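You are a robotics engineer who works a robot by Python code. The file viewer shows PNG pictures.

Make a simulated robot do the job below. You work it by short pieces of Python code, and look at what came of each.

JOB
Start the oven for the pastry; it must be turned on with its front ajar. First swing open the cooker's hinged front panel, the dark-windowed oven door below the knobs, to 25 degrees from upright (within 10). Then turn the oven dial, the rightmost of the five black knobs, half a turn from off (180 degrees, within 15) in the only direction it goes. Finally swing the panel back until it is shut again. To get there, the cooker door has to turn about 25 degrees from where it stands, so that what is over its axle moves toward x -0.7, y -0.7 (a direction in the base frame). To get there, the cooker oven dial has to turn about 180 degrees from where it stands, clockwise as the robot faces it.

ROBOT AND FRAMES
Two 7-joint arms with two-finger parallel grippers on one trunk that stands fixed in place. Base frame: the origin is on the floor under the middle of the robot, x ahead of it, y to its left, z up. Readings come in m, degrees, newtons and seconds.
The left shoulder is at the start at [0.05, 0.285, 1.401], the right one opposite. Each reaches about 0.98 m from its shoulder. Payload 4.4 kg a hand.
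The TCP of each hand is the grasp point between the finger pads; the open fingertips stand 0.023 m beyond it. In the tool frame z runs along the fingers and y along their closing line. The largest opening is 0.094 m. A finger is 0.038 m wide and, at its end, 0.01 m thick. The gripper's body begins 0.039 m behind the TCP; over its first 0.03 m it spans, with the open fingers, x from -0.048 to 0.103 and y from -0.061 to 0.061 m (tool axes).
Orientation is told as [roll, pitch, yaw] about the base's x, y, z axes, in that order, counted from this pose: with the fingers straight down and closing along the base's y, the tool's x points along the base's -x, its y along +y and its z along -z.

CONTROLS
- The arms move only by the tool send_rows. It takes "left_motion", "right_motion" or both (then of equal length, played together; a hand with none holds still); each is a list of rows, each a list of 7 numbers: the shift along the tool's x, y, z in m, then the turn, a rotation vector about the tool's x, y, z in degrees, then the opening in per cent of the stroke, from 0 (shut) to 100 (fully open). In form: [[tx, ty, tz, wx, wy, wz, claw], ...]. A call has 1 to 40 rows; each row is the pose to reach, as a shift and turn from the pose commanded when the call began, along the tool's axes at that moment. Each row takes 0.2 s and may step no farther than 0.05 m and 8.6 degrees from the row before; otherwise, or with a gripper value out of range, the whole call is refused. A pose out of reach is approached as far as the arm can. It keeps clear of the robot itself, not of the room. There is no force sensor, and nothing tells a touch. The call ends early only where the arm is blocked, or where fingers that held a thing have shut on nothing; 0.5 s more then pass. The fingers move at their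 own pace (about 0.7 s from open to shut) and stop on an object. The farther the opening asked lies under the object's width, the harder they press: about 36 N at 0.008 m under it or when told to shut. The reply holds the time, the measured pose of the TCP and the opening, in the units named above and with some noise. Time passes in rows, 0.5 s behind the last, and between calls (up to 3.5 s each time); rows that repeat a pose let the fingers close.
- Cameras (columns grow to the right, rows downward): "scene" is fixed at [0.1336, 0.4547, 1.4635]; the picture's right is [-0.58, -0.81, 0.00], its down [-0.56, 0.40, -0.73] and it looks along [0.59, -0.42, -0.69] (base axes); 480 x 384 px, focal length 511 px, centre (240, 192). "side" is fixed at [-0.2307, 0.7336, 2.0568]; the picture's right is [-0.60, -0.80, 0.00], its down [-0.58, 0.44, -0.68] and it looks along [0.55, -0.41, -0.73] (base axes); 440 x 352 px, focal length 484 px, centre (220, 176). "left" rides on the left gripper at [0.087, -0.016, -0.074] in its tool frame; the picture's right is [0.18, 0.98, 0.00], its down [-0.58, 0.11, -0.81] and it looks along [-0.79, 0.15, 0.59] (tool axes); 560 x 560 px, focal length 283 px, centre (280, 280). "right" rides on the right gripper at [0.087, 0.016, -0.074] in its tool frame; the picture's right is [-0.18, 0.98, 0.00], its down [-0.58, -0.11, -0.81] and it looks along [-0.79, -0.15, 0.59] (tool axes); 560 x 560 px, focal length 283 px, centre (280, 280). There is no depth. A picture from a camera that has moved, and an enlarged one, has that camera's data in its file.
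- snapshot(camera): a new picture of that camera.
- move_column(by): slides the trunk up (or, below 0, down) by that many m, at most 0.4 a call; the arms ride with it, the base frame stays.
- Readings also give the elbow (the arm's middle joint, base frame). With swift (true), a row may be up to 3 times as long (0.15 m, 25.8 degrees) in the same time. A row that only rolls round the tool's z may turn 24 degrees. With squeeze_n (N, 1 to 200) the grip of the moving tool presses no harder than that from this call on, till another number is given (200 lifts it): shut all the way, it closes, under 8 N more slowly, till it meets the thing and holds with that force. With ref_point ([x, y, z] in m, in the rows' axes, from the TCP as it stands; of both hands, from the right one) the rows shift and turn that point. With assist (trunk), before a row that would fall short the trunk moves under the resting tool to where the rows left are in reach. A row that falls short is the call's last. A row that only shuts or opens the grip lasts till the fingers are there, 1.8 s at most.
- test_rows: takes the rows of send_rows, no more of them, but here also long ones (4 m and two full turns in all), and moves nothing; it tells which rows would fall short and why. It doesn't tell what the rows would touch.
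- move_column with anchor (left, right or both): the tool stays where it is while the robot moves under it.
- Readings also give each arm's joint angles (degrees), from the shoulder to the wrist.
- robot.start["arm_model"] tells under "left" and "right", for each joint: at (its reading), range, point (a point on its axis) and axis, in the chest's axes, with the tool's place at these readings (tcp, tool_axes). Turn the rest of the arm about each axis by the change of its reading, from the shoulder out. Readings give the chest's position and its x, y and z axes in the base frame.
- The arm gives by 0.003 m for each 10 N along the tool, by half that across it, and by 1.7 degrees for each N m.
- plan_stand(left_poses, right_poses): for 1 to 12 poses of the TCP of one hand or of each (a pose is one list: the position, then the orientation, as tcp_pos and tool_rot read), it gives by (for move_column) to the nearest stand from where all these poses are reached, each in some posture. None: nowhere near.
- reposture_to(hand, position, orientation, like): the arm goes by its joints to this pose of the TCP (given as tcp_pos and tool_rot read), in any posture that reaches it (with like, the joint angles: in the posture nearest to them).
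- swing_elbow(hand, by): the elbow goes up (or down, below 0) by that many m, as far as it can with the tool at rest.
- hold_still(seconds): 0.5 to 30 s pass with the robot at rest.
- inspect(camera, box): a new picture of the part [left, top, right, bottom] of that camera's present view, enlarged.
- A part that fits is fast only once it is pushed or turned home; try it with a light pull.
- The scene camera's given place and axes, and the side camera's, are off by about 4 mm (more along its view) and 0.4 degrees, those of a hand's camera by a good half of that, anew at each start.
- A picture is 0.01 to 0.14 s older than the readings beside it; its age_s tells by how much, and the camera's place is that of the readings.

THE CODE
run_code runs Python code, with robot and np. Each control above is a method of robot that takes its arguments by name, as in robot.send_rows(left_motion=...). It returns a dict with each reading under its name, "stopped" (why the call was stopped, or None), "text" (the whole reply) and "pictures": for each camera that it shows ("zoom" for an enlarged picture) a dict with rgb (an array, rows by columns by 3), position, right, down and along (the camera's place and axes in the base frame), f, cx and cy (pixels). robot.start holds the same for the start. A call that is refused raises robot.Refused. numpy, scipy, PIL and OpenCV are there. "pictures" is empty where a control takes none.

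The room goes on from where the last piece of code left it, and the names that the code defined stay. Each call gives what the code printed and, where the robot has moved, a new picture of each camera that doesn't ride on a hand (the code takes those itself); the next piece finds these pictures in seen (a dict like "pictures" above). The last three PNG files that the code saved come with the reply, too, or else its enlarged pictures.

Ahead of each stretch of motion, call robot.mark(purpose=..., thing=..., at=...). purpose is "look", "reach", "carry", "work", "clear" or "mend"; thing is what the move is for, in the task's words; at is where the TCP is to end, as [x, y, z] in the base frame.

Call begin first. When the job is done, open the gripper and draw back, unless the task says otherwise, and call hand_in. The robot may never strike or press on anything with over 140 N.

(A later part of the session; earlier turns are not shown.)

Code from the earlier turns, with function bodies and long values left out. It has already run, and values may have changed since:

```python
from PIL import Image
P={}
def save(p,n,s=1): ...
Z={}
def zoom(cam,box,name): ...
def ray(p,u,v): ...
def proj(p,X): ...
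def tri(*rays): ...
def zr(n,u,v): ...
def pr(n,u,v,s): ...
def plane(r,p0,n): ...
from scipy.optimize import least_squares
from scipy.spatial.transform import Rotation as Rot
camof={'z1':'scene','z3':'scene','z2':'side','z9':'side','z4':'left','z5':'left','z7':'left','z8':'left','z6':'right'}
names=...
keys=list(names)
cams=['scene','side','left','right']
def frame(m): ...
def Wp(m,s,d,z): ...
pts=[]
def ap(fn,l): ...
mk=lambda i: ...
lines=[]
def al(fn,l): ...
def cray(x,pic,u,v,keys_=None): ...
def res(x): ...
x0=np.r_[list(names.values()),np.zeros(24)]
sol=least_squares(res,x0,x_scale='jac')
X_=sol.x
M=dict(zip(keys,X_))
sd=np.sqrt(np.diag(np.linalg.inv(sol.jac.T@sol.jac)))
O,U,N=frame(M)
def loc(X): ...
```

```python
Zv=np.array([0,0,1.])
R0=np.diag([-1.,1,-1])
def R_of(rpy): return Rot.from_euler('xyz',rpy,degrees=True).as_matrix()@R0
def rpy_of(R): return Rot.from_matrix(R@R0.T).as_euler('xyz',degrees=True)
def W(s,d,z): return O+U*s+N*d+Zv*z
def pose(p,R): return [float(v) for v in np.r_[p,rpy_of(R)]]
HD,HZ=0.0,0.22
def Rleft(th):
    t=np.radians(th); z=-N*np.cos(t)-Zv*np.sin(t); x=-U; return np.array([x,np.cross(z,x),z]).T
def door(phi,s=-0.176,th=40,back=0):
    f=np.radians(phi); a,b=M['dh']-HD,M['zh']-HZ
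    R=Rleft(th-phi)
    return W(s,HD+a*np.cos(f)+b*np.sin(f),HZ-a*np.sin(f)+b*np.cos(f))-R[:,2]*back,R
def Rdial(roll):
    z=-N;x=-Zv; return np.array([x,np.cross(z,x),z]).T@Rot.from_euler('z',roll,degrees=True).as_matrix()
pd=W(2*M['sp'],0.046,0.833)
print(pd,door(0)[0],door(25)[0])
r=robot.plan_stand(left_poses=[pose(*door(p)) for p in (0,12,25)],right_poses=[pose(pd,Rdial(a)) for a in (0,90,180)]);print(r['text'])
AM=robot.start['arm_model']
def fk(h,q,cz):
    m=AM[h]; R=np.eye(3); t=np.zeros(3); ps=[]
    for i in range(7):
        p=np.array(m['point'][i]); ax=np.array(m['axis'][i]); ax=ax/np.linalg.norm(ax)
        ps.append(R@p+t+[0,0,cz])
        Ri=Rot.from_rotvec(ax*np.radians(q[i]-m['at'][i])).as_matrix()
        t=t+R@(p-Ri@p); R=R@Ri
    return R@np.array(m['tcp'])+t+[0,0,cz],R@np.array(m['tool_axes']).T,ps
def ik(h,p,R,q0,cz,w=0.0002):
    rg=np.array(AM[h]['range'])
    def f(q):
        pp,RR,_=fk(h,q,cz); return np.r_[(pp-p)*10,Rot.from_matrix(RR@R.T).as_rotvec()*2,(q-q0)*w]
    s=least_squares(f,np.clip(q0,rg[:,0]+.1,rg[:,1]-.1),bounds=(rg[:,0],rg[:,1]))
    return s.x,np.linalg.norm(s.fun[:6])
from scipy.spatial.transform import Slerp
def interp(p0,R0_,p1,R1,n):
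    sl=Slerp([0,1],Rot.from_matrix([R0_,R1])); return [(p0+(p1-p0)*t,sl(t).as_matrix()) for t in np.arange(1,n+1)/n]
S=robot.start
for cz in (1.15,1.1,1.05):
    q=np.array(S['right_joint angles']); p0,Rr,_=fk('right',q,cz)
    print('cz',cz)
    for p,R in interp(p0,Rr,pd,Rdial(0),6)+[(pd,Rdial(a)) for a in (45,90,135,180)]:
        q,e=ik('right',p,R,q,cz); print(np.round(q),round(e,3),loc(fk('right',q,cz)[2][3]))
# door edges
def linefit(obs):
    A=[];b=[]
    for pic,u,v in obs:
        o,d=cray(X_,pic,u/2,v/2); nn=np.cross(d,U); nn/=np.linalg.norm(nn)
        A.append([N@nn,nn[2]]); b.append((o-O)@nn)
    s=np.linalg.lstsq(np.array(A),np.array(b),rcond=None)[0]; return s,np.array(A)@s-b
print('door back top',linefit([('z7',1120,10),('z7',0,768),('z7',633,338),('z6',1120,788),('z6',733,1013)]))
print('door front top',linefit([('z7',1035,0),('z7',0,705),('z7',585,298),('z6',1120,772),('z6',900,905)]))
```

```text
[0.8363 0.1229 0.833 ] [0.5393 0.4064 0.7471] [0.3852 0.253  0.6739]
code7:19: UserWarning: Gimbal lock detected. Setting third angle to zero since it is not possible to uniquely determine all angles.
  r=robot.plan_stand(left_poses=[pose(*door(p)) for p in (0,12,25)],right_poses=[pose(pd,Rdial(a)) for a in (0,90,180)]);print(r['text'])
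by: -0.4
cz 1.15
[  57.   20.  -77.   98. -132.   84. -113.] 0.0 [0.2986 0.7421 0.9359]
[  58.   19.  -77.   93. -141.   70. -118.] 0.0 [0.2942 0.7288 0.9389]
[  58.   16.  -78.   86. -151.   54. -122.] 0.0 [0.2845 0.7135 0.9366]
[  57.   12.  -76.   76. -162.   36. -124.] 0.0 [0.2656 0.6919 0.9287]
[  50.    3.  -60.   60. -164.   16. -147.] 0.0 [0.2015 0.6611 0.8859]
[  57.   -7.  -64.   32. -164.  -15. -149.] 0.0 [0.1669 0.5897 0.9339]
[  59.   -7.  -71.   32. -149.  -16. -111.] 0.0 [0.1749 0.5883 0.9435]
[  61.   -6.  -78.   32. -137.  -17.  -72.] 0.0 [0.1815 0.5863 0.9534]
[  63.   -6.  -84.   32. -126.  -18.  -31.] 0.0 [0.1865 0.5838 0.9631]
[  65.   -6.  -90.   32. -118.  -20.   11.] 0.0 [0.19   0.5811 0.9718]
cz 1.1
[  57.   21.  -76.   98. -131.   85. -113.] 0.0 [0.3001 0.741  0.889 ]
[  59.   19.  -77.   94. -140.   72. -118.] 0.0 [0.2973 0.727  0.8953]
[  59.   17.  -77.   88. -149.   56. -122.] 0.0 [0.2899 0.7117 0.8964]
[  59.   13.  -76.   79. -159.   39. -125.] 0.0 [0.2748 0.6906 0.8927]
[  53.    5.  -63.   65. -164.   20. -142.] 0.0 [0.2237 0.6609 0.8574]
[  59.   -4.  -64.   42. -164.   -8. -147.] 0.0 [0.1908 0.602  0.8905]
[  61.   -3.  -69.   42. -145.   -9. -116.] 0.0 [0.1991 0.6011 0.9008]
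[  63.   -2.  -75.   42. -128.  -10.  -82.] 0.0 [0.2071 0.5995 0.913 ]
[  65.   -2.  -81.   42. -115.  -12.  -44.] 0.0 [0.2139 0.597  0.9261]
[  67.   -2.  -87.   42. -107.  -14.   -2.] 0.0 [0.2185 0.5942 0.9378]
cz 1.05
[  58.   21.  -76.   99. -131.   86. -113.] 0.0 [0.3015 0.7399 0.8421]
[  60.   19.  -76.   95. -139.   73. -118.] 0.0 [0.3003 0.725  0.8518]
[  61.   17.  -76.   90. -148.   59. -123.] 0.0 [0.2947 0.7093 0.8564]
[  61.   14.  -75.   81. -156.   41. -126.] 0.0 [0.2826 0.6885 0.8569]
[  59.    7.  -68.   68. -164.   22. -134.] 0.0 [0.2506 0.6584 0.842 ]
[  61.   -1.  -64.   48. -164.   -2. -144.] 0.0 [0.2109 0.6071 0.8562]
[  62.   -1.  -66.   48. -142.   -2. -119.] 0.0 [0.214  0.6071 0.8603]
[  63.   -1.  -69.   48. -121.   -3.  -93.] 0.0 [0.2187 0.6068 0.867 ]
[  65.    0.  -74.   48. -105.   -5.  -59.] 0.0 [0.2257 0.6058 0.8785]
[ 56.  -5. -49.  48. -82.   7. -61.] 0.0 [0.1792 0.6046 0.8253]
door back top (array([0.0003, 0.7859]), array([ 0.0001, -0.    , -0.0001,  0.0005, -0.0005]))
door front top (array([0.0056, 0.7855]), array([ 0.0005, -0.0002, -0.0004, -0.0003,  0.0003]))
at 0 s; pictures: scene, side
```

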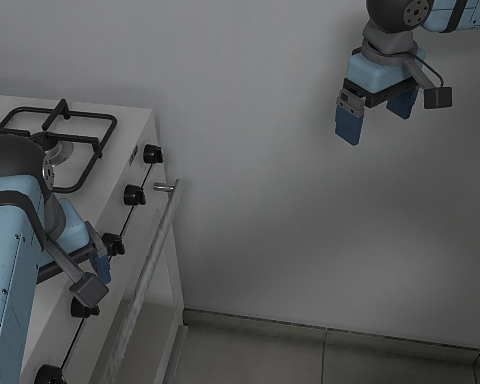

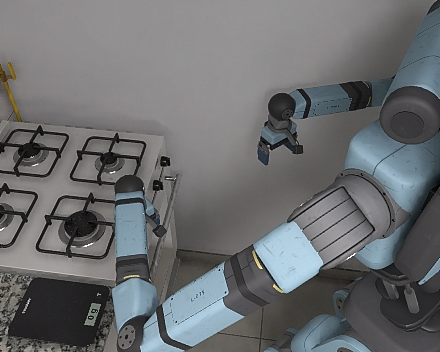

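```python
import warnings; warnings.filterwarnings('ignore')
print('L',robot.plan_stand(left_poses=[pose(*door(p)) for p in (0,12,25)])['text'])
for a in (0,90,180): print('R',a,robot.plan_stand(right_poses=[pose(pd,Rdial(a))])['text'])
for a in (0,90,180): print('L dial',a,robot.plan_stand(left_poses=[pose(pd,Rdial(a))])['text'])
def rows_of(p0,Rc,path,grips):
    if np.isscalar(grips): grips=[grips]*len(path)
    return [[float(v) for v in np.r_[Rc.T@(p-p0),Rot.from_matrix(Rc.T@R).as_rotvec(degrees=True),g]] for (p,R),g in zip(path,grips)]
pl,Rl=np.array(S['left_tcp_pos']),R_of(S['left_tool_rot'])
pre=door(0,back=.09)
path=interp(pl,Rl,*pre,10)+interp(*pre,*door(0),3)+[door(p) for p in np.arange(2.5,25.1,2.5)]
r=robot.test_rows(left_motion=rows_of(pl,Rl,path,60));print(r)
q=np.array(S['left_joint angles'])
for p,R in path:
    q,e=ik('left',p,R,q,1.401); print(np.round(q),round(e,3),loc(fk('left',q,1.401)[2][3]))
for cz in np.arange(1.35,.99,-.05):
    q,e=ik('left',p,R,q,cz); print(round(cz,2),np.round(q),round(e,3),loc(fk('left',q,cz)[2][3]))
for ph in (20,15,10,5,0):
    q,e=ik('left',*door(ph),q,cz); print(ph,np.round(q),round(e,3),loc(fk('left',q,cz)[2][3]))
save(P['side'],'side.png',2.4)
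```

```text
L by: -0.1
R 0 by: -0.4
R 90 by: -0.4
R 180 by: -0.4
L dial 0 by: -0.4
L dial 90 by: -0.4
L dial 180 by: -0.4
{'stopped': None, 'text': 'every row is in reach', 'every row is in reach': '', 'pictures': {}}
[ 23.  50. -37. 100.  48. -90.  27.] 0.0 [-0.5695  0.1788  1.1508]
[ 23.  50. -41. 101.  42. -89.  26.] 0.0 [-0.568   0.1816  1.1466]
[ 23.  49. -44. 101.  35. -87.  25.] 0.0 [-0.5658  0.1849  1.1416]
[ 22.  48. -47. 101.  28. -86.  24.] 0.0 [-0.563   0.1885  1.136 ]
[ 22.  47. -51. 100.  21. -84.  24.] 0.0 [-0.5594  0.1926  1.1298]
[ 22.  46. -54.  99.  14. -83.  23.] 0.0 [-0.5552  0.1971  1.123 ]
[ 21.  45. -58.  98.   7. -82.  23.] 0.0 [-0.5502  0.2021  1.1159]
[ 21.  43. -61.  96.   0. -81.  23.] 0.0 [-0.5446  0.2075  1.1083]
[ 21.  42. -65.  94.  -6. -80.  23.] 0.0 [-0.5381  0.2134  1.1006]
[ 21.  40. -68.  91. -13. -79.  24.] 0.0 [-0.5307  0.2196  1.0926]
[ 21.  39. -68.  85. -13. -75.  24.] 0.0 [-0.5225  0.2191  1.0906]
[ 22.  38. -68.  80. -13. -71.  24.] 0.0 [-0.5121  0.2192  1.0878]
[ 23.  37. -68.  73. -13. -66.  25.] 0.0 [-0.4993  0.2199  1.0843]
[ 22.  36. -69.  75. -17. -69.  27.] 0.0 [-0.5     0.2286  1.0773]
[ 21.  34. -70.  75. -21. -72.  30.] 0.0 [-0.4991  0.2381  1.0697]
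[ 19.  33. -71.  75. -24. -76.  32.] 0.0 [-0.4968  0.2484  1.0617]
[ 18.  31. -72.  75. -28. -78.  34.] 0.0 [-0.493   0.2595  1.0534]
[ 17.  30. -73.  74. -31. -81.  36.] 0.0 [-0.488   0.2716  1.0449]
[ 16.  28. -75.  72. -34. -84.  38.] 0.0 [-0.4815  0.2847  1.0364]
[ 15.  25. -76.  70. -37. -86.  40.] 0.0 [-0.4738  0.2988  1.028 ]
[ 14.  23. -77.  67. -40. -89.  42.] 0.0 [-0.4646  0.3142  1.0197]
[ 14.  20. -78.  63. -42. -91.  44.] 0.0 [-0.4539  0.3309  1.0118]
[ 13.  17. -79.  59. -44. -93.  46.] 0.0 [-0.4414  0.3492  1.0045]
1.35 [ 13.  22. -79.  72. -44. -98.  40.] 0.0 [-0.4705  0.3233  0.9652]
1.3 [  13.   27.  -78.   83.  -44. -102.   35.] 0.0 [-0.491   0.3023  0.9274]
1.25 [  14.   30.  -78.   92.  -44. -106.   30.] 0.0 [-0.5059  0.2843  0.8896]
1.2 [  15.   33.  -78.  101.  -44. -110.   25.] 0.0 [-0.5161  0.2681  0.8514]
1.15 [  17.   35.  -77.  109.  -44. -113.   20.] 0.0 [-0.522   0.2535  0.8126]
1.1 [  15.   36.  -72.  116.  -46. -115.   12.] 0.0 [-0.533   0.2555  0.7642]
1.05 [  12.   36.  -66.  123.  -50. -115.    3.] 0.0 [-0.5427  0.2697  0.7077]
1.0 [   9.   34.  -59.  129.  -53. -115.   -7.] 0.0 [-0.5429  0.2847  0.6486]
20 [  11.   36.  -52.  132.  -43. -113.   -9.] 0.0 [-0.5476  0.2664  0.6614]
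15 [  13.   39.  -45.  132.  -31. -111.  -11.] 0.0 [-0.5512  0.2499  0.6741]
10 [  14.   40.  -37.  131.  -20. -108.  -13.] 0.0 [-0.5531  0.2353  0.6861]
5 [  16.   42.  -30.  127.  -10. -106.  -16.] 0.0 [-0.5523  0.2222  0.6968]
0 [  19.   42.  -25.  123.   -1. -103.  -19.] 0.0 [-0.5481  0.2101  0.7062]
at 0 s; pictures: scene, side, side.png
```

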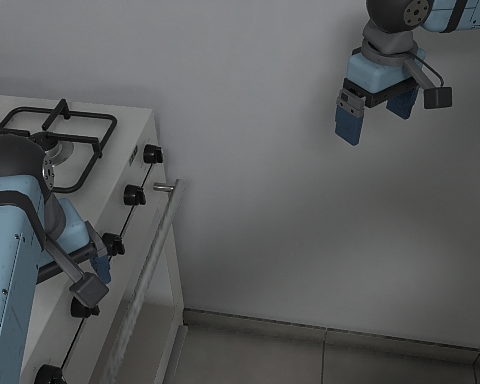

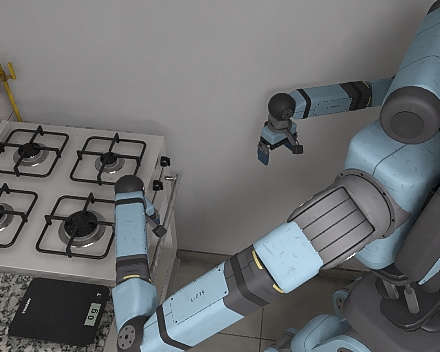

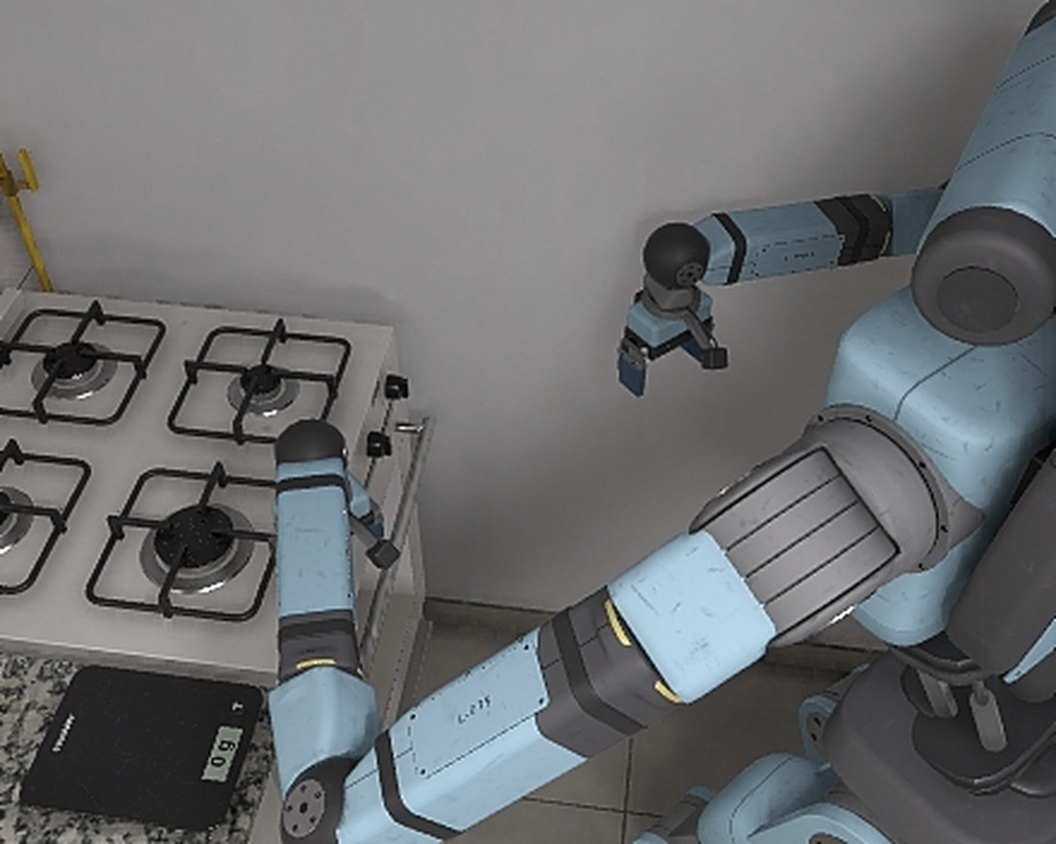

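```python
prr,Rr=np.array(S['right_tcp_pos']),R_of(S['right_tool_rot'])
def Rpitch(th):
    t=np.radians(th); z=-N*np.cos(t)-Zv*np.sin(t); y=-U; return np.array([np.cross(y,z),y,z]).T
print(Rpitch(0)-Rdial(0))
for drop in (.25,.28,.3,.33,.36,.4):
    up=Zv*drop
    a=(W(.22,.2,.92)+up,Rpitch(15)); b=(pd+N*.03+up,Rdial(0))
    path=interp(prr,Rr,*a,12)+interp(*a,*b,5)+[(pd+up,Rdial(x)) for x in np.arange(0,181,15)]
    print(drop,robot.test_rows(right_motion=rows_of(prr,Rr,path,40))['text'], '|',robot.plan_stand(right_poses=[pose(pd+up,Rdial(0))])['text'])
```

```text
[[ 0.  0.  0.]
 [-0.  0.  0.]
 [ 0. -0. -0.]]
0.25 every row is in reach | by: -0.3
0.28 every row is in reach | by: -0.2
0.3 every row is in reach | by: -0.2
0.33 every row is in reach | by: -0.2
0.36 every row is in reach | by: -0.2
0.4 every row is in reach | by: -0.1
at 0 s; pictures: scene, side
```

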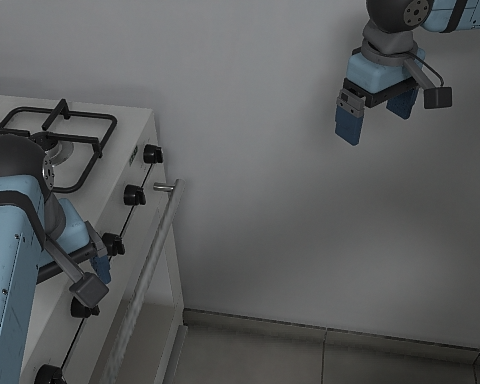

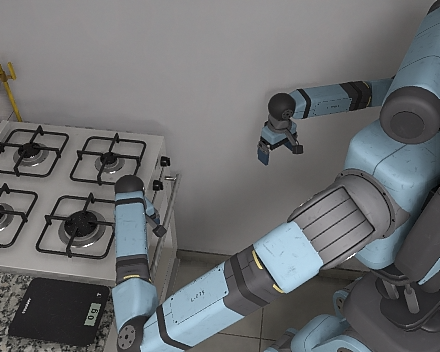

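```python
HB=[M['dh'],M['zh']]
def door(phi,s=-0.17,th=38,yaw=10,back=0):
    f=np.radians(phi); a,b=HB[0]-HD,HB[1]-HZ
    R=Rleft(th-phi)@Rot.from_euler('y',-yaw,degrees=True).as_matrix()
    return W(s,HD+a*np.cos(f)+b*np.sin(f),HZ-a*np.sin(f)+b*np.cos(f))-R[:,2]*back,R
print('z.U',door(0)[1][:,2]@U)
def ease(n):
    t=np.arange(1,n+1)/n; return t-0.7*np.sin(2*np.pi*t)/(2*np.pi)
def bez(ps,t):
    ps=[np.array(p) for p in ps]
    while len(ps)>1: ps=[a+(b-a)*t for a,b in zip(ps,ps[1:])]
    return ps[0]
def curve(ps,Ra,Rb,n,rf=lambda t:t):
    sl=Slerp([0,1],Rot.from_matrix([Ra,Rb])); return [(bez(ps,t),sl(np.clip(rf(t),0,1)).as_matrix()) for t in ease(n)]
def gpts(g,h):
    w=g/100*.047; L=[]
    def box(a,b,n=5): 
        return np.stack(np.meshgrid(*[np.linspace(i,j,n) for i,j in zip(a,b)]),-1).reshape(-1,3)
    cy=-.018 if h=='left' else .018
    return np.vstack([box([-.019,w,0],[.019,w+.012,.023]),box([-.019,-w-.012,0],[.019,-w,.023]),box([-.019,w,-.039],[.019,w+.018,0]),box([-.019,-w-.018,-.039],[.019,-w,0]),box([-.048,-.061,-.1],[.048,.061,-.039],9),box([.074,cy-.022,-.103],[.12,cy+.022,-.06]),box([-.045,-.045,-.21],[.045,.045,-.1])])
def clear(p,R,g,h,phi=0):
    X=gpts(g,h)@R.T+p; L=np.c_[(X-O)@U,(X-O)@N,X[:,2]]
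    def bd(L,a,b): return np.linalg.norm(np.maximum(np.maximum(np.array(a)-L,L-np.array(b)),0),axis=1).min()
    f=np.radians(phi); a,b=L[:,1]-HD,L[:,2]-HZ
    D=np.c_[L[:,0],HD+a*np.cos(f)-b*np.sin(f),HZ+a*np.sin(f)+b*np.cos(f)]
    return dict(body=min(bd(L,[-.3,-.6,0],[.3,0,.895]),bd(L,[-.27,-.6,0],[.27,-.03,.93])),knobs=min(bd(L,[i*M['sp']-.021,0,.812],[i*M['sp']+.021,.034,.854]) for i in range(-2,3)),door=bd(D,[-.295,-.03,.215],[.295,.007,.787]),bar=np.hypot(D[:,1]-HB[0],D[:,2]-HB[1]).min()-.0106,wall=.375-L[:,0].max())
pre=door(0,back=.06)
path1=curve([pl,W(-.19,.13,.97),pre[0]-pre[1][:,2]*.06,pre[0]],Rl,pre[1],13,lambda t:min(1,t*1.05))
g1=100+(49-100)*np.minimum(1,ease(13)*1.3)
for (p,R),g in zip(path1+[door(0)],list(g1)+[49]): print(loc(p),{k:round(v,3) for k,v in clear(p,R,g,'left').items()})
def steps(rows):
    r=np.array([[0]*7]+rows); return np.linalg.norm(np.diff(r[:,:3],axis=0),axis=1).max(), max((Rot.from_rotvec(a[3:6],degrees=True).inv()*Rot.from_rotvec(b[3:6],degrees=True)).magnitude() for a,b in zip(r,r[1:]))*57.3
print(steps(rows_of(pl,Rl,path1,g1)))
up=Zv*.3
full=path1+[(pre[0]+up*t,pre[1]) for t in np.linspace(.15,1,7)]+[(door(a)[0]+up,door(a)[1]) for a in (0,4,8,12,16,20,24,28,20,10,0)]
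print(robot.test_rows(left_motion=rows_of(pl,Rl,full,49))['text'])
q=np.array(S['left_joint angles'])
for i,(p,R) in enumerate(full):
    q,e=ik('left',p,R,q,1.401)
    if i>11: print(np.round(q),round(e,3),loc(fk('left',q,1.401)[2][3]))
```

```text
z.U 0.17364817766693036
[-0.192   0.0504  0.992 ] {'body': np.float64(0.047), 'knobs': np.float64(0.116), 'door': np.float64(0.183), 'bar': np.float64(0.211), 'wall': np.float64(0.49)}
[-0.1918  0.0593  0.9882] {'body': np.float64(0.051), 'knobs': np.float64(0.113), 'door': np.float64(0.181), 'bar': np.float64(0.207), 'wall': np.float64(0.489)}
[-0.1915  0.0722  0.9804] {'body': np.float64(0.057), 'knobs': np.float64(0.108), 'door': np.float64(0.177), 'bar': np.float64(0.199), 'wall': np.float64(0.489)}
[-0.1911  0.0883  0.9657] {'body': np.float64(0.066), 'knobs': np.float64(0.098), 'door': np.float64(0.169), 'bar': np.float64(0.186), 'wall': np.float64(0.489)}
[-0.1906  0.105   0.9423] {'body': np.float64(0.064), 'knobs': np.float64(0.083), 'door': np.float64(0.155), 'bar': np.float64(0.167), 'wall': np.float64(0.491)}
[-0.1899  0.1186  0.9109] {'body': np.float64(0.066), 'knobs': np.float64(0.065), 'door': np.float64(0.136), 'bar': np.float64(0.141), 'wall': np.float64(0.495)}
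[-0.1888  0.1262  0.8758] {'body': np.float64(0.076), 'knobs': np.float64(0.053), 'door': np.float64(0.116), 'bar': np.float64(0.114), 'wall': np.float64(0.501)}
[-0.1873  0.1273  0.8432] {'body': np.float64(0.082), 'knobs': np.float64(0.052), 'door': np.float64(0.098), 'bar': np.float64(0.088), 'wall': np.float64(0.505)}
[-0.1855  0.1232  0.8178] {'body': np.float64(0.082), 'knobs': np.float64(0.049), 'door': np.float64(0.083), 'bar': np.float64(0.065), 'wall': np.float64(0.51)}
[-0.1837  0.117   0.8011] {'body': np.float64(0.075), 'knobs': np.float64(0.043), 'door': np.float64(0.072), 'bar': np.float64(0.049), 'wall': np.float64(0.513)}
[-0.1822  0.111   0.7916] {'body': np.float64(0.069), 'knobs': np.float64(0.04), 'door': np.float64(0.064), 'bar': np.float64(0.039), 'wall': np.float64(0.516)}
[-0.1812  0.1064  0.7865] {'body': np.float64(0.064), 'knobs': np.float64(0.038), 'door': np.float64(0.058), 'bar': np.float64(0.033), 'wall': np.float64(0.516)}
[-0.1804  0.103   0.7835] {'body': np.float64(0.061), 'knobs': np.float64(0.037), 'door': np.float64(0.055), 'bar': np.float64(0.03), 'wall': np.float64(0.515)}
[-0.17    0.0565  0.7471] {'body': np.float64(0.014), 'knobs': np.float64(0.009), 'door': np.float64(0.007), 'bar': np.float64(0.012), 'wall': np.float64(0.505)}
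(np.float64(0.03594853832637321), 9.771499525042184)
every row is in reach
[ 18.  42. -66.  87. -22. -65.  27.] 0.0 [-0.5483  0.2252  1.0937]
[ 18.  45. -65.  94. -18. -69.  24.] 0.0 [-0.5636  0.2125  1.1114]
[ 19.  48. -64. 101. -15. -72.  21.] 0.0 [-0.5752  0.2015  1.1279]
[ 20.  51. -63. 107. -12. -76.  19.] 0.0 [-0.5846  0.1914  1.1442]
[ 22.  54. -61. 112.  -9. -79.  16.] 0.0 [-0.5919  0.1819  1.1602]
[ 24.  56. -60. 117.  -6. -82.  14.] 0.0 [-0.5972  0.173   1.1757]
[ 26.  58. -58. 122.  -2. -86.  12.] 0.0 [-0.6005  0.1646  1.1905]
[ 28.  59. -56. 126.   2. -89.   9.] 0.0 [-0.6018  0.1566  1.2046]
[ 29.  58. -56. 117.   2. -81.   9.] 0.0 [-0.5943  0.1567  1.1983]
[ 27.  56. -59. 120.  -6. -86.  11.] 0.0 [-0.5905  0.1644  1.1834]
[ 25.  54. -62. 122. -14. -91.  13.] 0.0 [-0.5841  0.1738  1.1657]
[ 23.  51. -65. 123. -23. -96.  14.] 0.0 [-0.5756  0.1853  1.1463]
[  21.   48.  -69.  122.  -31. -100.   14.] 0.0 [-0.5658  0.1987  1.1262]
[  19.   44.  -73.  121.  -39. -104.   15.] 0.0 [-0.555   0.2139  1.1063]
[  18.   41.  -77.  118.  -47. -107.   15.] 0.0 [-0.5435  0.2307  1.0874]
[  17.   37.  -80.  114.  -53. -110.   16.] 0.0 [-0.5316  0.2487  1.0696]
[  20.   44.  -73.  121.  -39. -104.   15.] 0.0 [-0.5549  0.2138  1.1065]
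[ 24.  52. -64. 123. -19. -93.  13.] 0.0 [-0.5799  0.179   1.1565]
[ 29.  58. -56. 117.   2. -81.   9.] 0.0 [-0.5943  0.1566  1.1984]
at 0 s; pictures: scene, side
```

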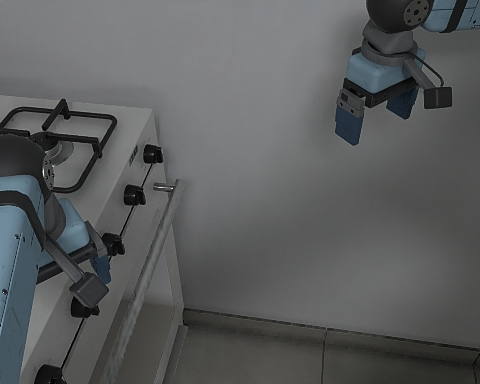

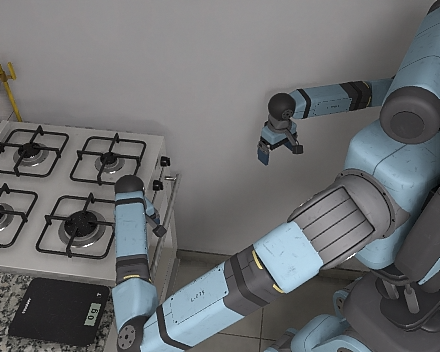

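```python
print('counter corner',loc(plane(cray(X_,'left',840/1.6,40/1.6),[0,0,.88],Zv)),loc(plane(cray(X_,'side',283/2.4,690/2.4),[0,0,.9],Zv)))
for s,yaw in ((-.17,10),(-.11,10),(-.055,10),(-.055,14)):
    kw=dict(s=s,th=35,yaw=yaw)
    pre=door(0,back=.06,**kw)
    path1=curve([pl,W(-.19,.13,.97),pre[0]-pre[1][:,2]*.06,pre[0]],Rl,pre[1],15)
    full=path1+[(pre[0]+up*t,pre[1]) for t in np.linspace(.15,1,7)]+[(door(a,**kw)[0]+up,door(a,**kw)[1]) for a in (0,5,10,15,20,25)]
    print(s,yaw,robot.test_rows(left_motion=rows_of(pl,Rl,full,49))['text'],{k:round(float(v),3) for k,v in clear(*door(0,**kw),49,'left').items()})
    q=np.array(S['left_joint angles'])
    for i,(p,R) in enumerate(full):
        q,e=ik('left',p,R,q,1.401)
        if i in(14,21,22,27): print(np.round(q),round(e,3),loc(fk('left',q,1.401)[2][3]),fk('left',q,1.401)[2][5])
```

```text
counter corner [-0.3232  0.0172  0.88  ] [-0.3203  0.0115  0.9   ]
-0.17 10 every row is in reach {'body': 0.015, 'knobs': 0.012, 'door': 0.008, 'bar': 0.012, 'wall': 0.505}
[ 18.  41. -68.  86. -25. -67.  29.] 0.0 [-0.5442  0.2269  1.0908] [0.3894 0.3031 0.8726]
[ 28.  59. -57. 126.  -2. -90.  10.] 0.0 [-0.6003  0.1577  1.2015] [0.3894 0.3031 1.1726]
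[ 29.  58. -57. 117.  -2. -82.   9.] 0.0 [-0.5932  0.1569  1.197 ] [0.4311 0.3299 1.1387]
[  18.   39.  -79.  116.  -51. -109.   15.] 0.0 [-0.5383  0.2355  1.0817] [0.2582 0.1578 1.0016]
-0.11 10 every row is in reach {'body': 0.015, 'knobs': 0.016, 'door': 0.008, 'bar': 0.012, 'wall': 0.445}
[ 24.  35. -70.  80. -23. -68.  28.] 0.0 [-0.4915  0.2245  1.079 ] [0.4318 0.2606 0.8726]
[ 34.  51. -60. 120.  -2. -93.   7.] 0.0 [-0.5398  0.1501  1.175 ] [0.4317 0.2606 1.1726]
[ 35.  50. -60. 111.  -2. -84.   7.] 0.0 [-0.5353  0.1497  1.1736] [0.4734 0.2874 1.1387]
[  25.   33.  -82.  110.  -47. -110.   14.] 0.0 [-0.4752  0.2274  1.0742] [0.3005 0.1153 1.0016]
-0.055 10 every row is in reach {'body': 0.015, 'knobs': 0.012, 'door': 0.008, 'bar': 0.012, 'wall': 0.39}
[ 28.  29. -72.  74. -20. -68.  27.] 0.0 [-0.4401  0.2258  1.073 ] [0.4706 0.2216 0.8726]
[ 39.  43. -63. 114.  -2. -94.   6.] 0.0 [-0.4838  0.1464  1.162 ] [0.4706 0.2216 1.1726]
[ 40.  43. -63. 105.  -2. -86.   6.] 0.0 [-0.4808  0.1462  1.1618] [0.5122 0.2484 1.1387]
[  31.   27.  -84.  104.  -42. -111.   14.] 0.0 [-0.4184  0.2245  1.0745] [0.3393 0.0763 1.0016]
-0.055 14 every row is in reach {'body': 0.014, 'knobs': 0.009, 'door': 0.007, 'bar': 0.012, 'wall': 0.393}
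[ 27.  31. -71.  75. -23. -64.  27.] 0.0 [-0.4546  0.2272  1.0725] [0.4617 0.2342 0.8707]
[ 38.  45. -62. 115.  -2. -90.   6.] 0.0 [-0.5001  0.1483  1.1632] [0.4617 0.2342 1.1707]
[ 38.  44. -62. 106.  -2. -81.   6.] 0.0 [-0.4922  0.1481  1.1615] [0.5058 0.2576 1.1373]
[  29.   28.  -83.  105.  -45. -106.   13.] 0.0 [-0.4335  0.228   1.0713] [0.3332 0.0858 1.0012]
at 0 s; pictures: scene, side
```

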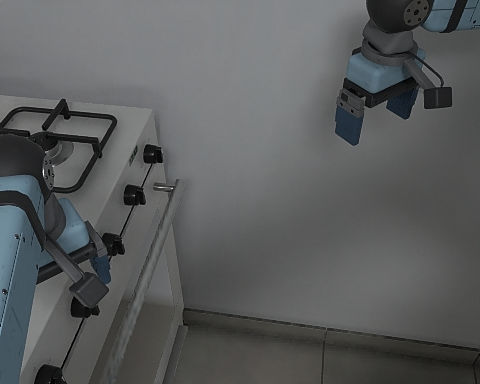

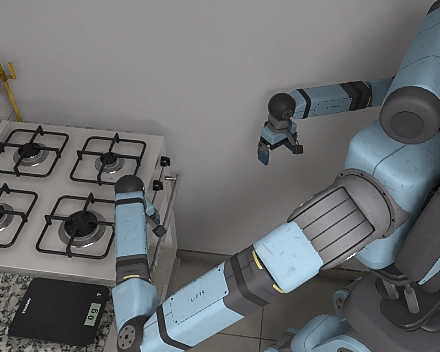

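```python
KW=dict(s=-.16,th=35,yaw=10)
CMD={'left':(pl,Rl),'right':(prr,Rr)}
LAST=dict(S)
def report(r):
    global LAST; LAST=r
    print('t',r['time_s'],'stopped',r['stopped'],'chest',r['chest position'])
    for h in ('left','right'):
        p=np.array(r[h+'_tcp_pos']);R=R_of(r[h+'_tool_rot']); e=p-CMD[h][0]
        print(h,'tcp',loc(p),'err sdz mm',np.round([e@U*1e3,e@N*1e3,e[2]*1e3],1),'rot err',np.round(Rot.from_matrix(CMD[h][1].T@R).as_rotvec(degrees=True),1),'grip',r[h+'_grip_width'],'elbow',loc(np.array(r[h+'_elbow'])),r[h+'_joint angles'])
def go(h,path,grips,**kw):
    rows=rows_of(*CMD[h],path,grips)
    r=robot.send_rows(**{h+'_motion':rows},**kw); CMD[h]=path[-1]; report(r); return r
pre=door(0,back=.06,**KW)
path1=curve([pl,W(-.19,.13,.97),pre[0]-pre[1][:,2]*.06,pre[0]],Rl,pre[1],15)
g1=100+(49-100)*np.minimum(1,ease(15)*1.3)
print(steps(rows_of(pl,Rl,path1,g1)))
robot.mark(purpose='reach',thing='oven door handle',at=[float(v) for v in pre[0]])
r=go('left',path1,g1); print(r['text'])
def snap(c,n,s=2):
    p=robot.snapshot(camera=c)['pictures'][c]; Z[n]=p; camof[n]=c; save(p,n+'.png',s); return p
snap('left','l1');
```

```text
(np.float64(0.032021334782121484), 8.328105455104904)
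t 3.4 stopped None chest [0.0001, 0.0003, 1.4008]
left tcp [-0.1717  0.1033  0.7819] err sdz mm [-1.3 -1.5  0.9] rot err [ 0.1 -0.2  0. ] grip 0.0462 elbow [-0.5376  0.2294  1.087 ] [18.6, 40.3, -67.6, 85.2, -24.7, -66.8, 28.9]
right tcp [0.1247 0.3992 1.0464] err sdz mm [-0.1  0.   0. ] rot err [0. 0. 0.] grip 0.0941 elbow [0.3002 0.7585 1.1771] [55.0, 22.1, -75.3, 101.3, -121.6, 95.9, -106.8]
time_s: 3.4
left_tcp_pos: [0.5091, 0.3703, 0.7819]
left_tool_rot: [55.3, -5.8, -53.5]
left_grip_width: 0.0462
left_joint angles: [18.6, 40.3, -67.6, 85.2, -24.7, -66.8, 28.9]
left_elbow: [0.1616, 0.5407, 1.087]
right_tcp_pos: [0.5085, -0.0485, 1.0464]
right_tool_rot: [-0.1, 0.0, 0.0]
right_grip_width: 0.0941
right_joint angles: [55.0, 22.1, -75.3, 101.3, -121.6, 95.9, -106.8]
right_elbow: [0.3778, -0.4264, 1.1771]
left joints allow a turn about the tool's z of: [240.0, -200.0]
trunk travel left (down, up): [-0.48, 0.083]
chest position: [0.0001, 0.0003, 1.4008]
chest axes: [[1.0, 0.0, 0.0], [0.0, 1.0, -0.0001], [0.0, 0.0001, 1.0]]
at 3 s; pictures: scene, side, l1.png
```

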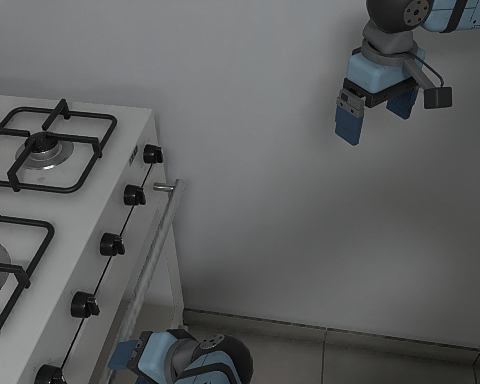

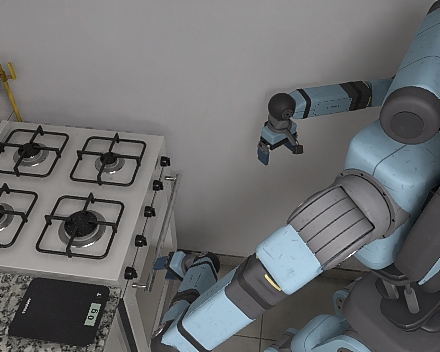

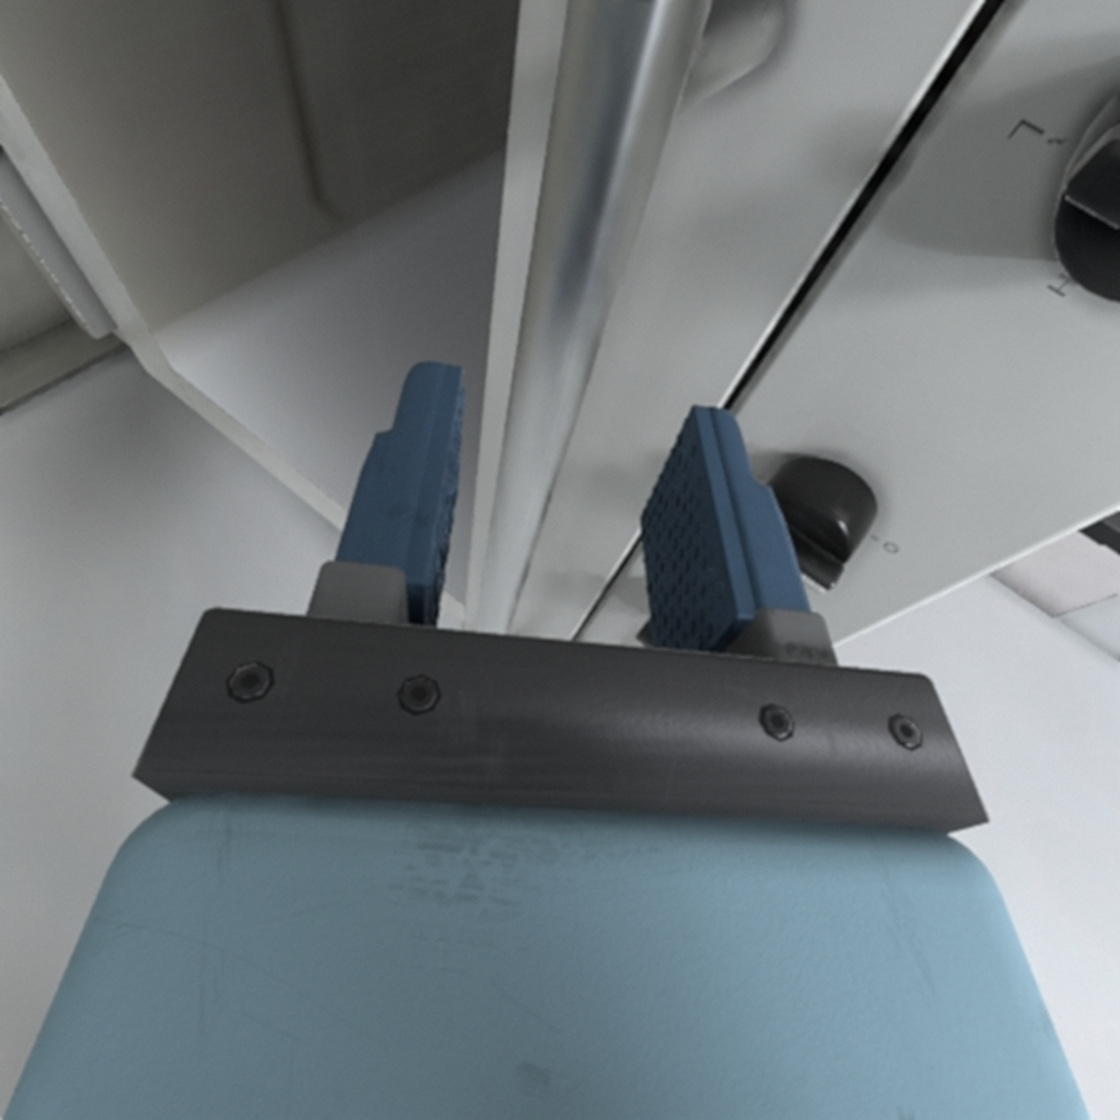

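```python
import cv2
al(lambda m:(m['dh'],m['zh'],m['rh']),[('l1',567,0),('l1',711,0),('l1',680,102),('l1',552,490),('l1',510,630),('l1',530,270,5)])
al(lambda m:(0,m['zpb'],0),[('l1',1003,0),('l1',731,408),('l1',575,640)])
ap(lambda m:(m['Wd'],m['dd'],m['zdb']),[('l1',146,371,4)])
ap(lambda m:(m['Ww'],m['dd'],m['zwb']),[('l1',173,369,4)])
ap(mk(2),[('l1',815,583,5)])
def refit():
    global X_,M,sol
    sol=least_squares(res,X_,x_scale='jac'); X_=sol.x; M=dict(zip(keys,X_))
    sd=np.sqrt(np.diag(np.linalg.inv(sol.jac.T@sol.jac)))
    print({k:(round(float(v),4),round(float(s),4)) for k,v,s in zip(keys,X_,sd)}); print(sol.cost,len(sol.fun),np.abs(sol.fun).max())
refit()
def cproj(pic,X):
    p=Z[pic]; i=cams.index(camof[pic]); e=X_[len(keys)+6*i:len(keys)+6*i+6]
    B=np.array([p['right'],p['down'],p['along']]).T
    d=Rot.from_rotvec(e[3:]).inv().apply(B.T@(X-p['position']-B@e[:3]))
    return np.array([p['cx']+p['f']*d[0]/d[2],p['cy']+p['f']*d[1]/d[2]])
def overlay(pic,Xs,name,s=2):
    im=cv2.resize(Z[pic]['rgb'],None,fx=s,fy=s,interpolation=cv2.INTER_CUBIC)
    for X in Xs:
        u=cproj(pic,X)*s
        if np.all(np.abs(u)<5000): cv2.circle(im,(int(round(u[0])),int(round(u[1]))),2,(255,0,0),-1)
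    Image.fromarray(im).save(name)
print('handle at grip',loc(Wp(M,-.16,M['dh'],M['zh'])))
overlay('l1',[Wp(M,s,M['dh']+M['rh']*np.cos(a),M['zh']+M['rh']*np.sin(a)) for s in (-.22,-.2,-.16,-.1,0) for a in np.linspace(0,6.28,24)]+[Wp(M,s,M['dd'],M['zdb']) for s in np.linspace(-.29,M['Wd'],20)],'ov.png')
```

```text
{'x0': (0.7044, 0.0017), 'y0': (0.323, 0.0013), 'a': (44.8641, 0.1428), 'sp': (0.1171, 0.0005), 'dm': (0.0344, 0.0006), 'zm': (0.8437, 0.0015), 'W': (0.2962, 0.0019), 'zt': (0.8917, 0.002), 'Lh': (0.2499, 0.0023), 'dh': (0.0573, 0.0005), 'zh': (0.7459, 0.0013), 'rh': (0.0107, 0.0002), 'Wd': (0.2924, 0.0017), 'dd': (0.0083, 0.0021), 'zdt': (0.7895, 0.0059), 'zdb': (0.2137, 0.0048), 'zpb': (0.7892, 0.0014), 'stile': (0.0099, 0.002), 'Ww': (0.231, 0.0029), 'zwb': (0.2954, 0.0054)}
26.368172786791593 149 2.154058704807746
handle at grip [-0.1604  0.0556  0.7459]
at 3 s; pictures: ov.png
```

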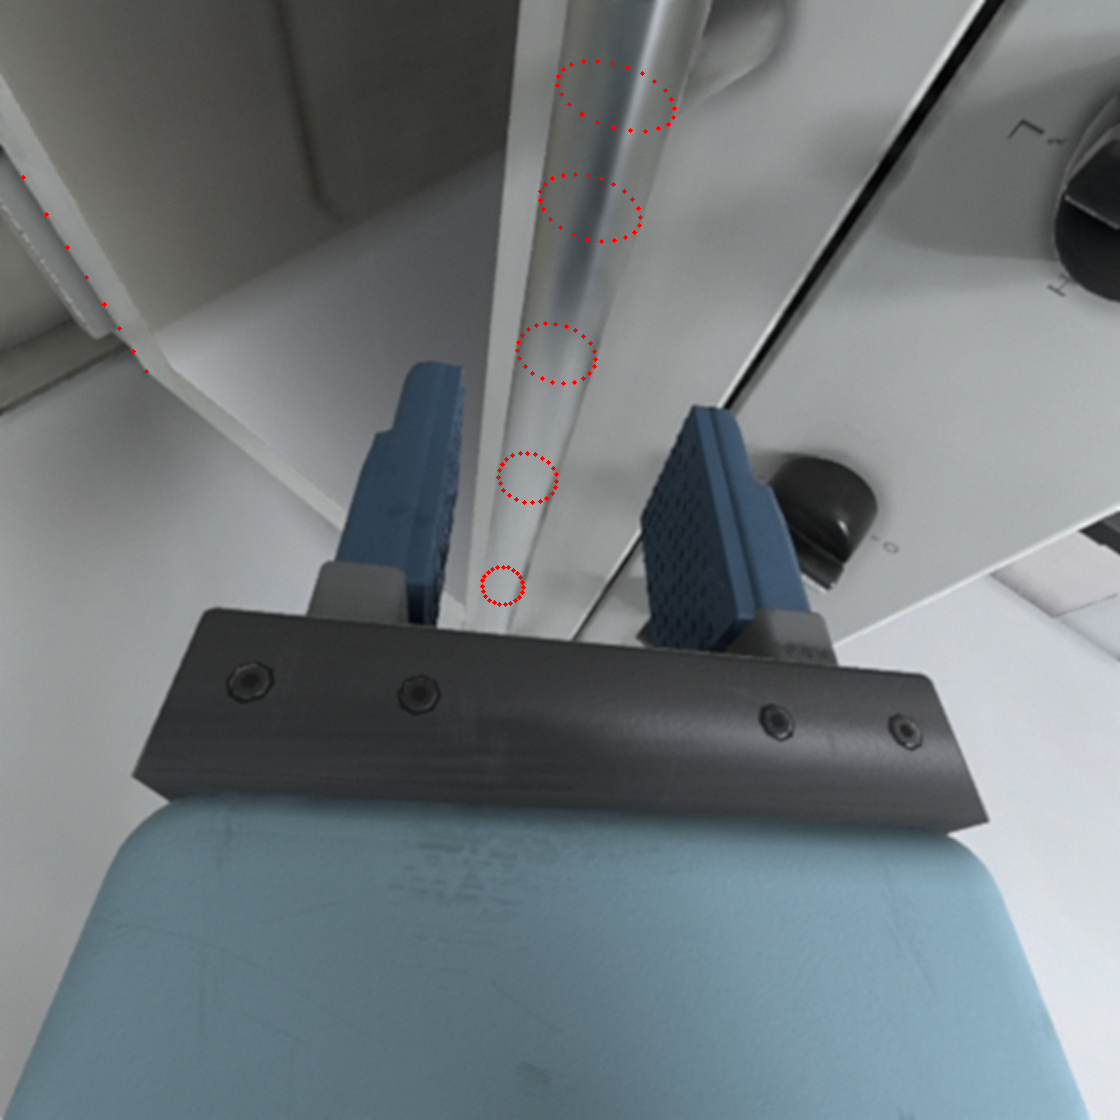

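```python
O,U,N=frame(M); HB=[M['dh'],M['zh']]
robot.mark(purpose='reach',thing='oven door handle and oven dial (trunk down to working height)',at=[float(v) for v in CMD['left'][0]])
cz0=LAST['chest position'][2]
r=robot.move_column(by=-0.3,anchor='left')
CMD['right']=(CMD['right'][0]+Zv*(r['chest position'][2]-cz0),CMD['right'][1])
report(r);print(r['text'])
```

```text
t 8.2 stopped None chest [-0.0001, 0.0002, 1.1001]
left tcp [-0.1709  0.1053  0.7823] err sdz mm [-0.8 -1.3  1.3] rot err [-0.2 -0.   0. ] grip 0.0462 elbow [-0.5912  0.1579  0.8944] [29.1, 57.6, -57.8, 125.1, -2.2, -90.5, 9.2]
right tcp [0.1248 0.3989 0.7466] err sdz mm [-0.4 -2.   0.9] rot err [0. 0. 0.] grip 0.0941 elbow [0.3017 0.7576 0.8777] [55.1, 22.1, -75.4, 101.3, -121.5, 95.9, -106.7]
time_s: 8.2
left_tcp_pos: [0.5093, 0.3698, 0.7823]
left_tool_rot: [55.6, -5.7, -53.4]
left_grip_width: 0.0462
left_joint angles: [29.1, 57.6, -57.8, 125.1, -2.2, -90.5, 9.2]
left_elbow: [0.1754, 0.6306, 0.8944]
right_tcp_pos: [0.5097, -0.0469, 0.7466]
right_tool_rot: [-0.1, 0.0, 0.0]
right_grip_width: 0.0941
right_joint angles: [55.1, 22.1, -75.4, 101.3, -121.5, 95.9, -106.7]
right_elbow: [0.3803, -0.4253, 0.8777]
trunk travel left (down, up): [-0.18, 0.383]
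chest position: [-0.0001, 0.0002, 1.1001]
chest axes: [[1.0, 0.0, -0.0001], [0.0, 1.0, 0.0], [0.0001, 0.0, 1.0]]
at 8 s; pictures: scene, side
```

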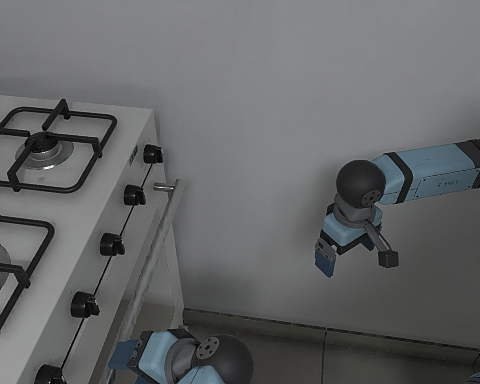

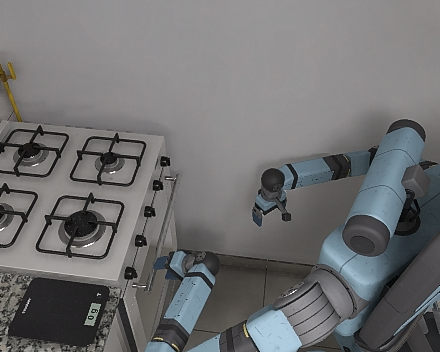

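```python
def zoomc(cam,box,name):
    r=robot.inspect(camera=cam,box=box); p=r['pictures']['zoom']; Z[name]=p; camof[name]=cam; save(p,name+'.png',2); return p
snap('right','r1')
u=cproj('r1',Wp(M,M['Wd'],0,M['zdb'])); print(u)
zoomc('right',[int(u[0]-50),int(u[1]-60),int(u[0]+50),int(u[1]+40)],'r1z')
print(robot.snapshot(camera='left')['text'])
```

```text
[370.2722 194.8199]
taken
at 8 s; pictures: r1.png, r1z.png
```

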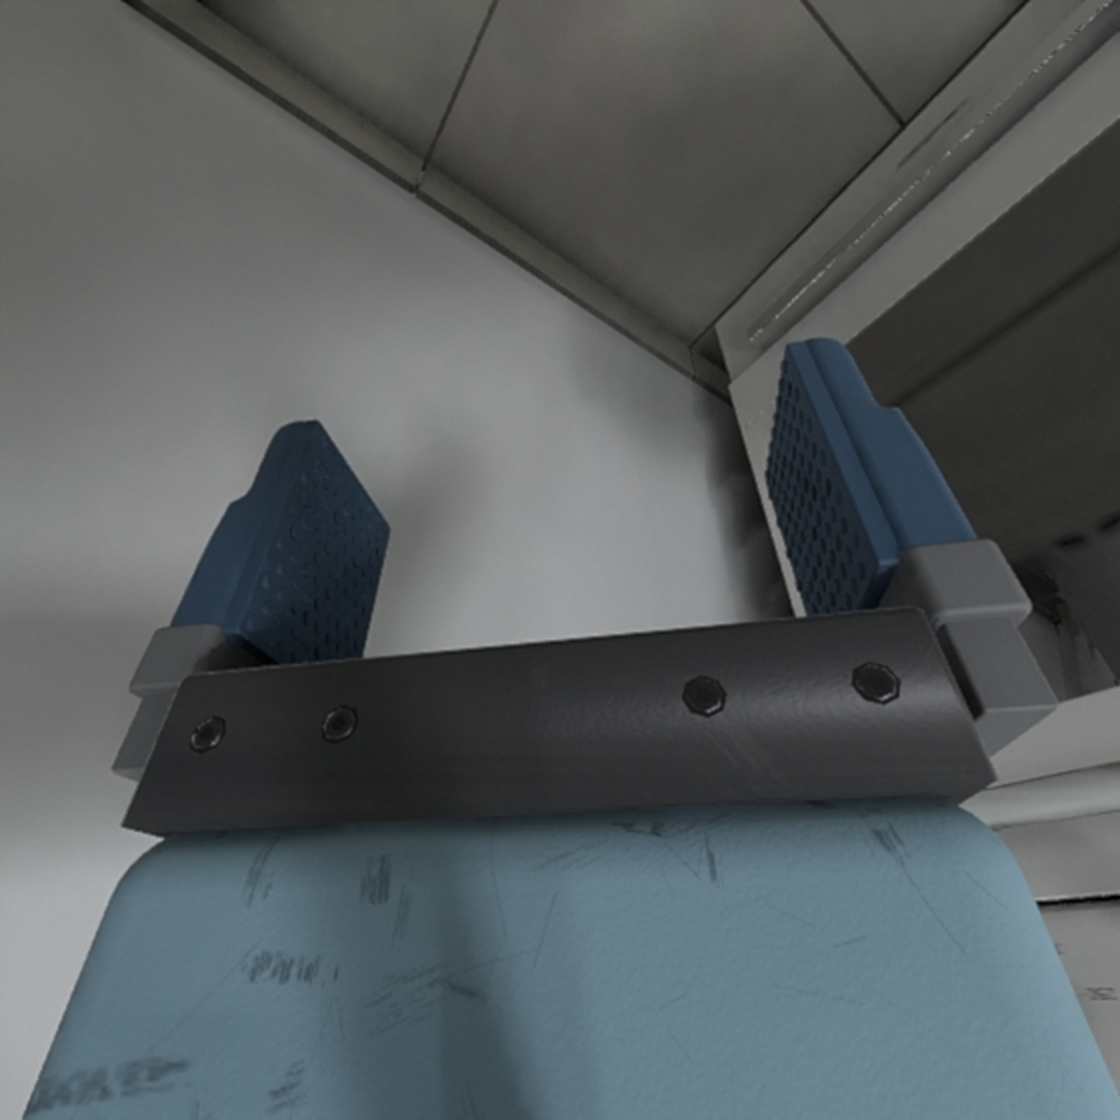

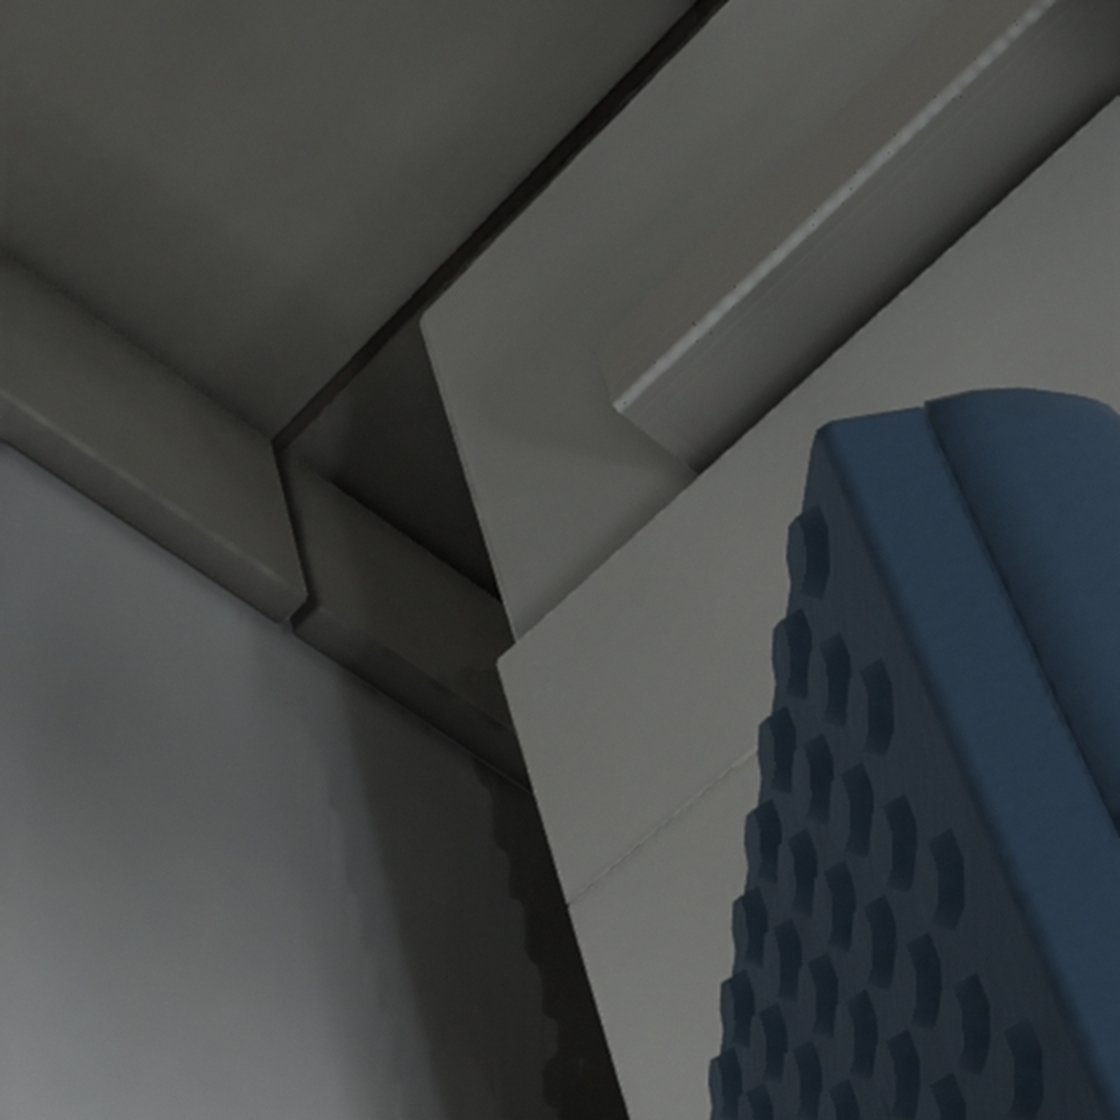

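```python
ap(lambda m:(m['Wd'],m['dd'],m['zdb']),[('r1z',496,662,4)])
refit(); O,U,N=frame(M); HB=[M['dh'],M['zh']]
def cr(pic,u,v): return cray(X_,pic,u/2,v/2)
def T(*a):
    X,e=tri(*[cr(*t) for t in a]); return loc(X),e
print('drawer corner',T(('r1z',420,320),('z6',188,498)),loc(plane(cr('r1z',420,320),W(M['Wd'],0,0),U)))
print('drawer handle root',T(('z8',187,622),('z3',860,487),('r1z',700,474)))
print('drawer handle tip',T(('z8',146,580),('z3',901,491),('r1z',617,410)))
for uv in [(690,287),(678,272),(662,290),(745,225),(737,193)]:
    print(uv,loc(plane(cr('z4',*uv),W(-M['W'],0,0),U)),loc(plane(cr('z4',*uv),W(0,0,.785),Zv)))
print('wall top of skirting',T(('r1z',290,630),('z6',152,604)),T(('r1',415,192),('scene',654,656)))
```

```text
{'x0': (0.7047, 0.0017), 'y0': (0.3214, 0.0012), 'a': (44.7528, 0.1402), 'sp': (0.1177, 0.0005), 'dm': (0.0341, 0.0006), 'zm': (0.8429, 0.0015), 'W': (0.2977, 0.0019), 'zt': (0.8913, 0.002), 'Lh': (0.2496, 0.0023), 'dh': (0.0576, 0.0005), 'zh': (0.7461, 0.0013), 'rh': (0.0107, 0.0002), 'Wd': (0.2958, 0.0016), 'dd': (0.0078, 0.0021), 'zdt': (0.7868, 0.0059), 'zdb': (0.206, 0.0037), 'zpb': (0.7892, 0.0014), 'stile': (0.0077, 0.0019), 'Ww': (0.2289, 0.0028), 'zwb': (0.2963, 0.0053)}
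38.51872996236934 152 2.5378525977914186
drawer corner (array([ 0.3034, -0.0151,  0.0332]), [0.0011, 0.0011]) [0.2958 0.0011 0.0597]
drawer handle root (array([0.2411, 0.0061, 0.1983]), [0.0013, 0.0013, 0.0013])
drawer handle tip (array([0.2433, 0.0302, 0.1948]), [0.0011, 0.0016, 0.0005])
(690, 287) [-0.2977 -0.0402  0.6948] [-0.2848 -0.0015  0.785 ]
(678, 272) [-0.2977 -0.0404  0.6848] [-0.2837  0.0015  0.785 ]
(662, 290) [-0.2977 -0.0538  0.6559] [-0.2809  0.0006  0.785 ]
(745, 225) [-0.2977 -0.007   0.764 ] [-0.294   0.0017  0.785 ]
(737, 193) [-0.2977 -0.0021  0.7635] [-0.2939  0.0065  0.785 ]
wall top of skirting (array([ 0.3777, -0.0377,  0.0643]), [0.0025, 0.0025]) (array([0.3669, 0.4275, 0.092 ]), [0.0014, 0.0014])
at 8 s; pictures: none, as the robot has not moved
```

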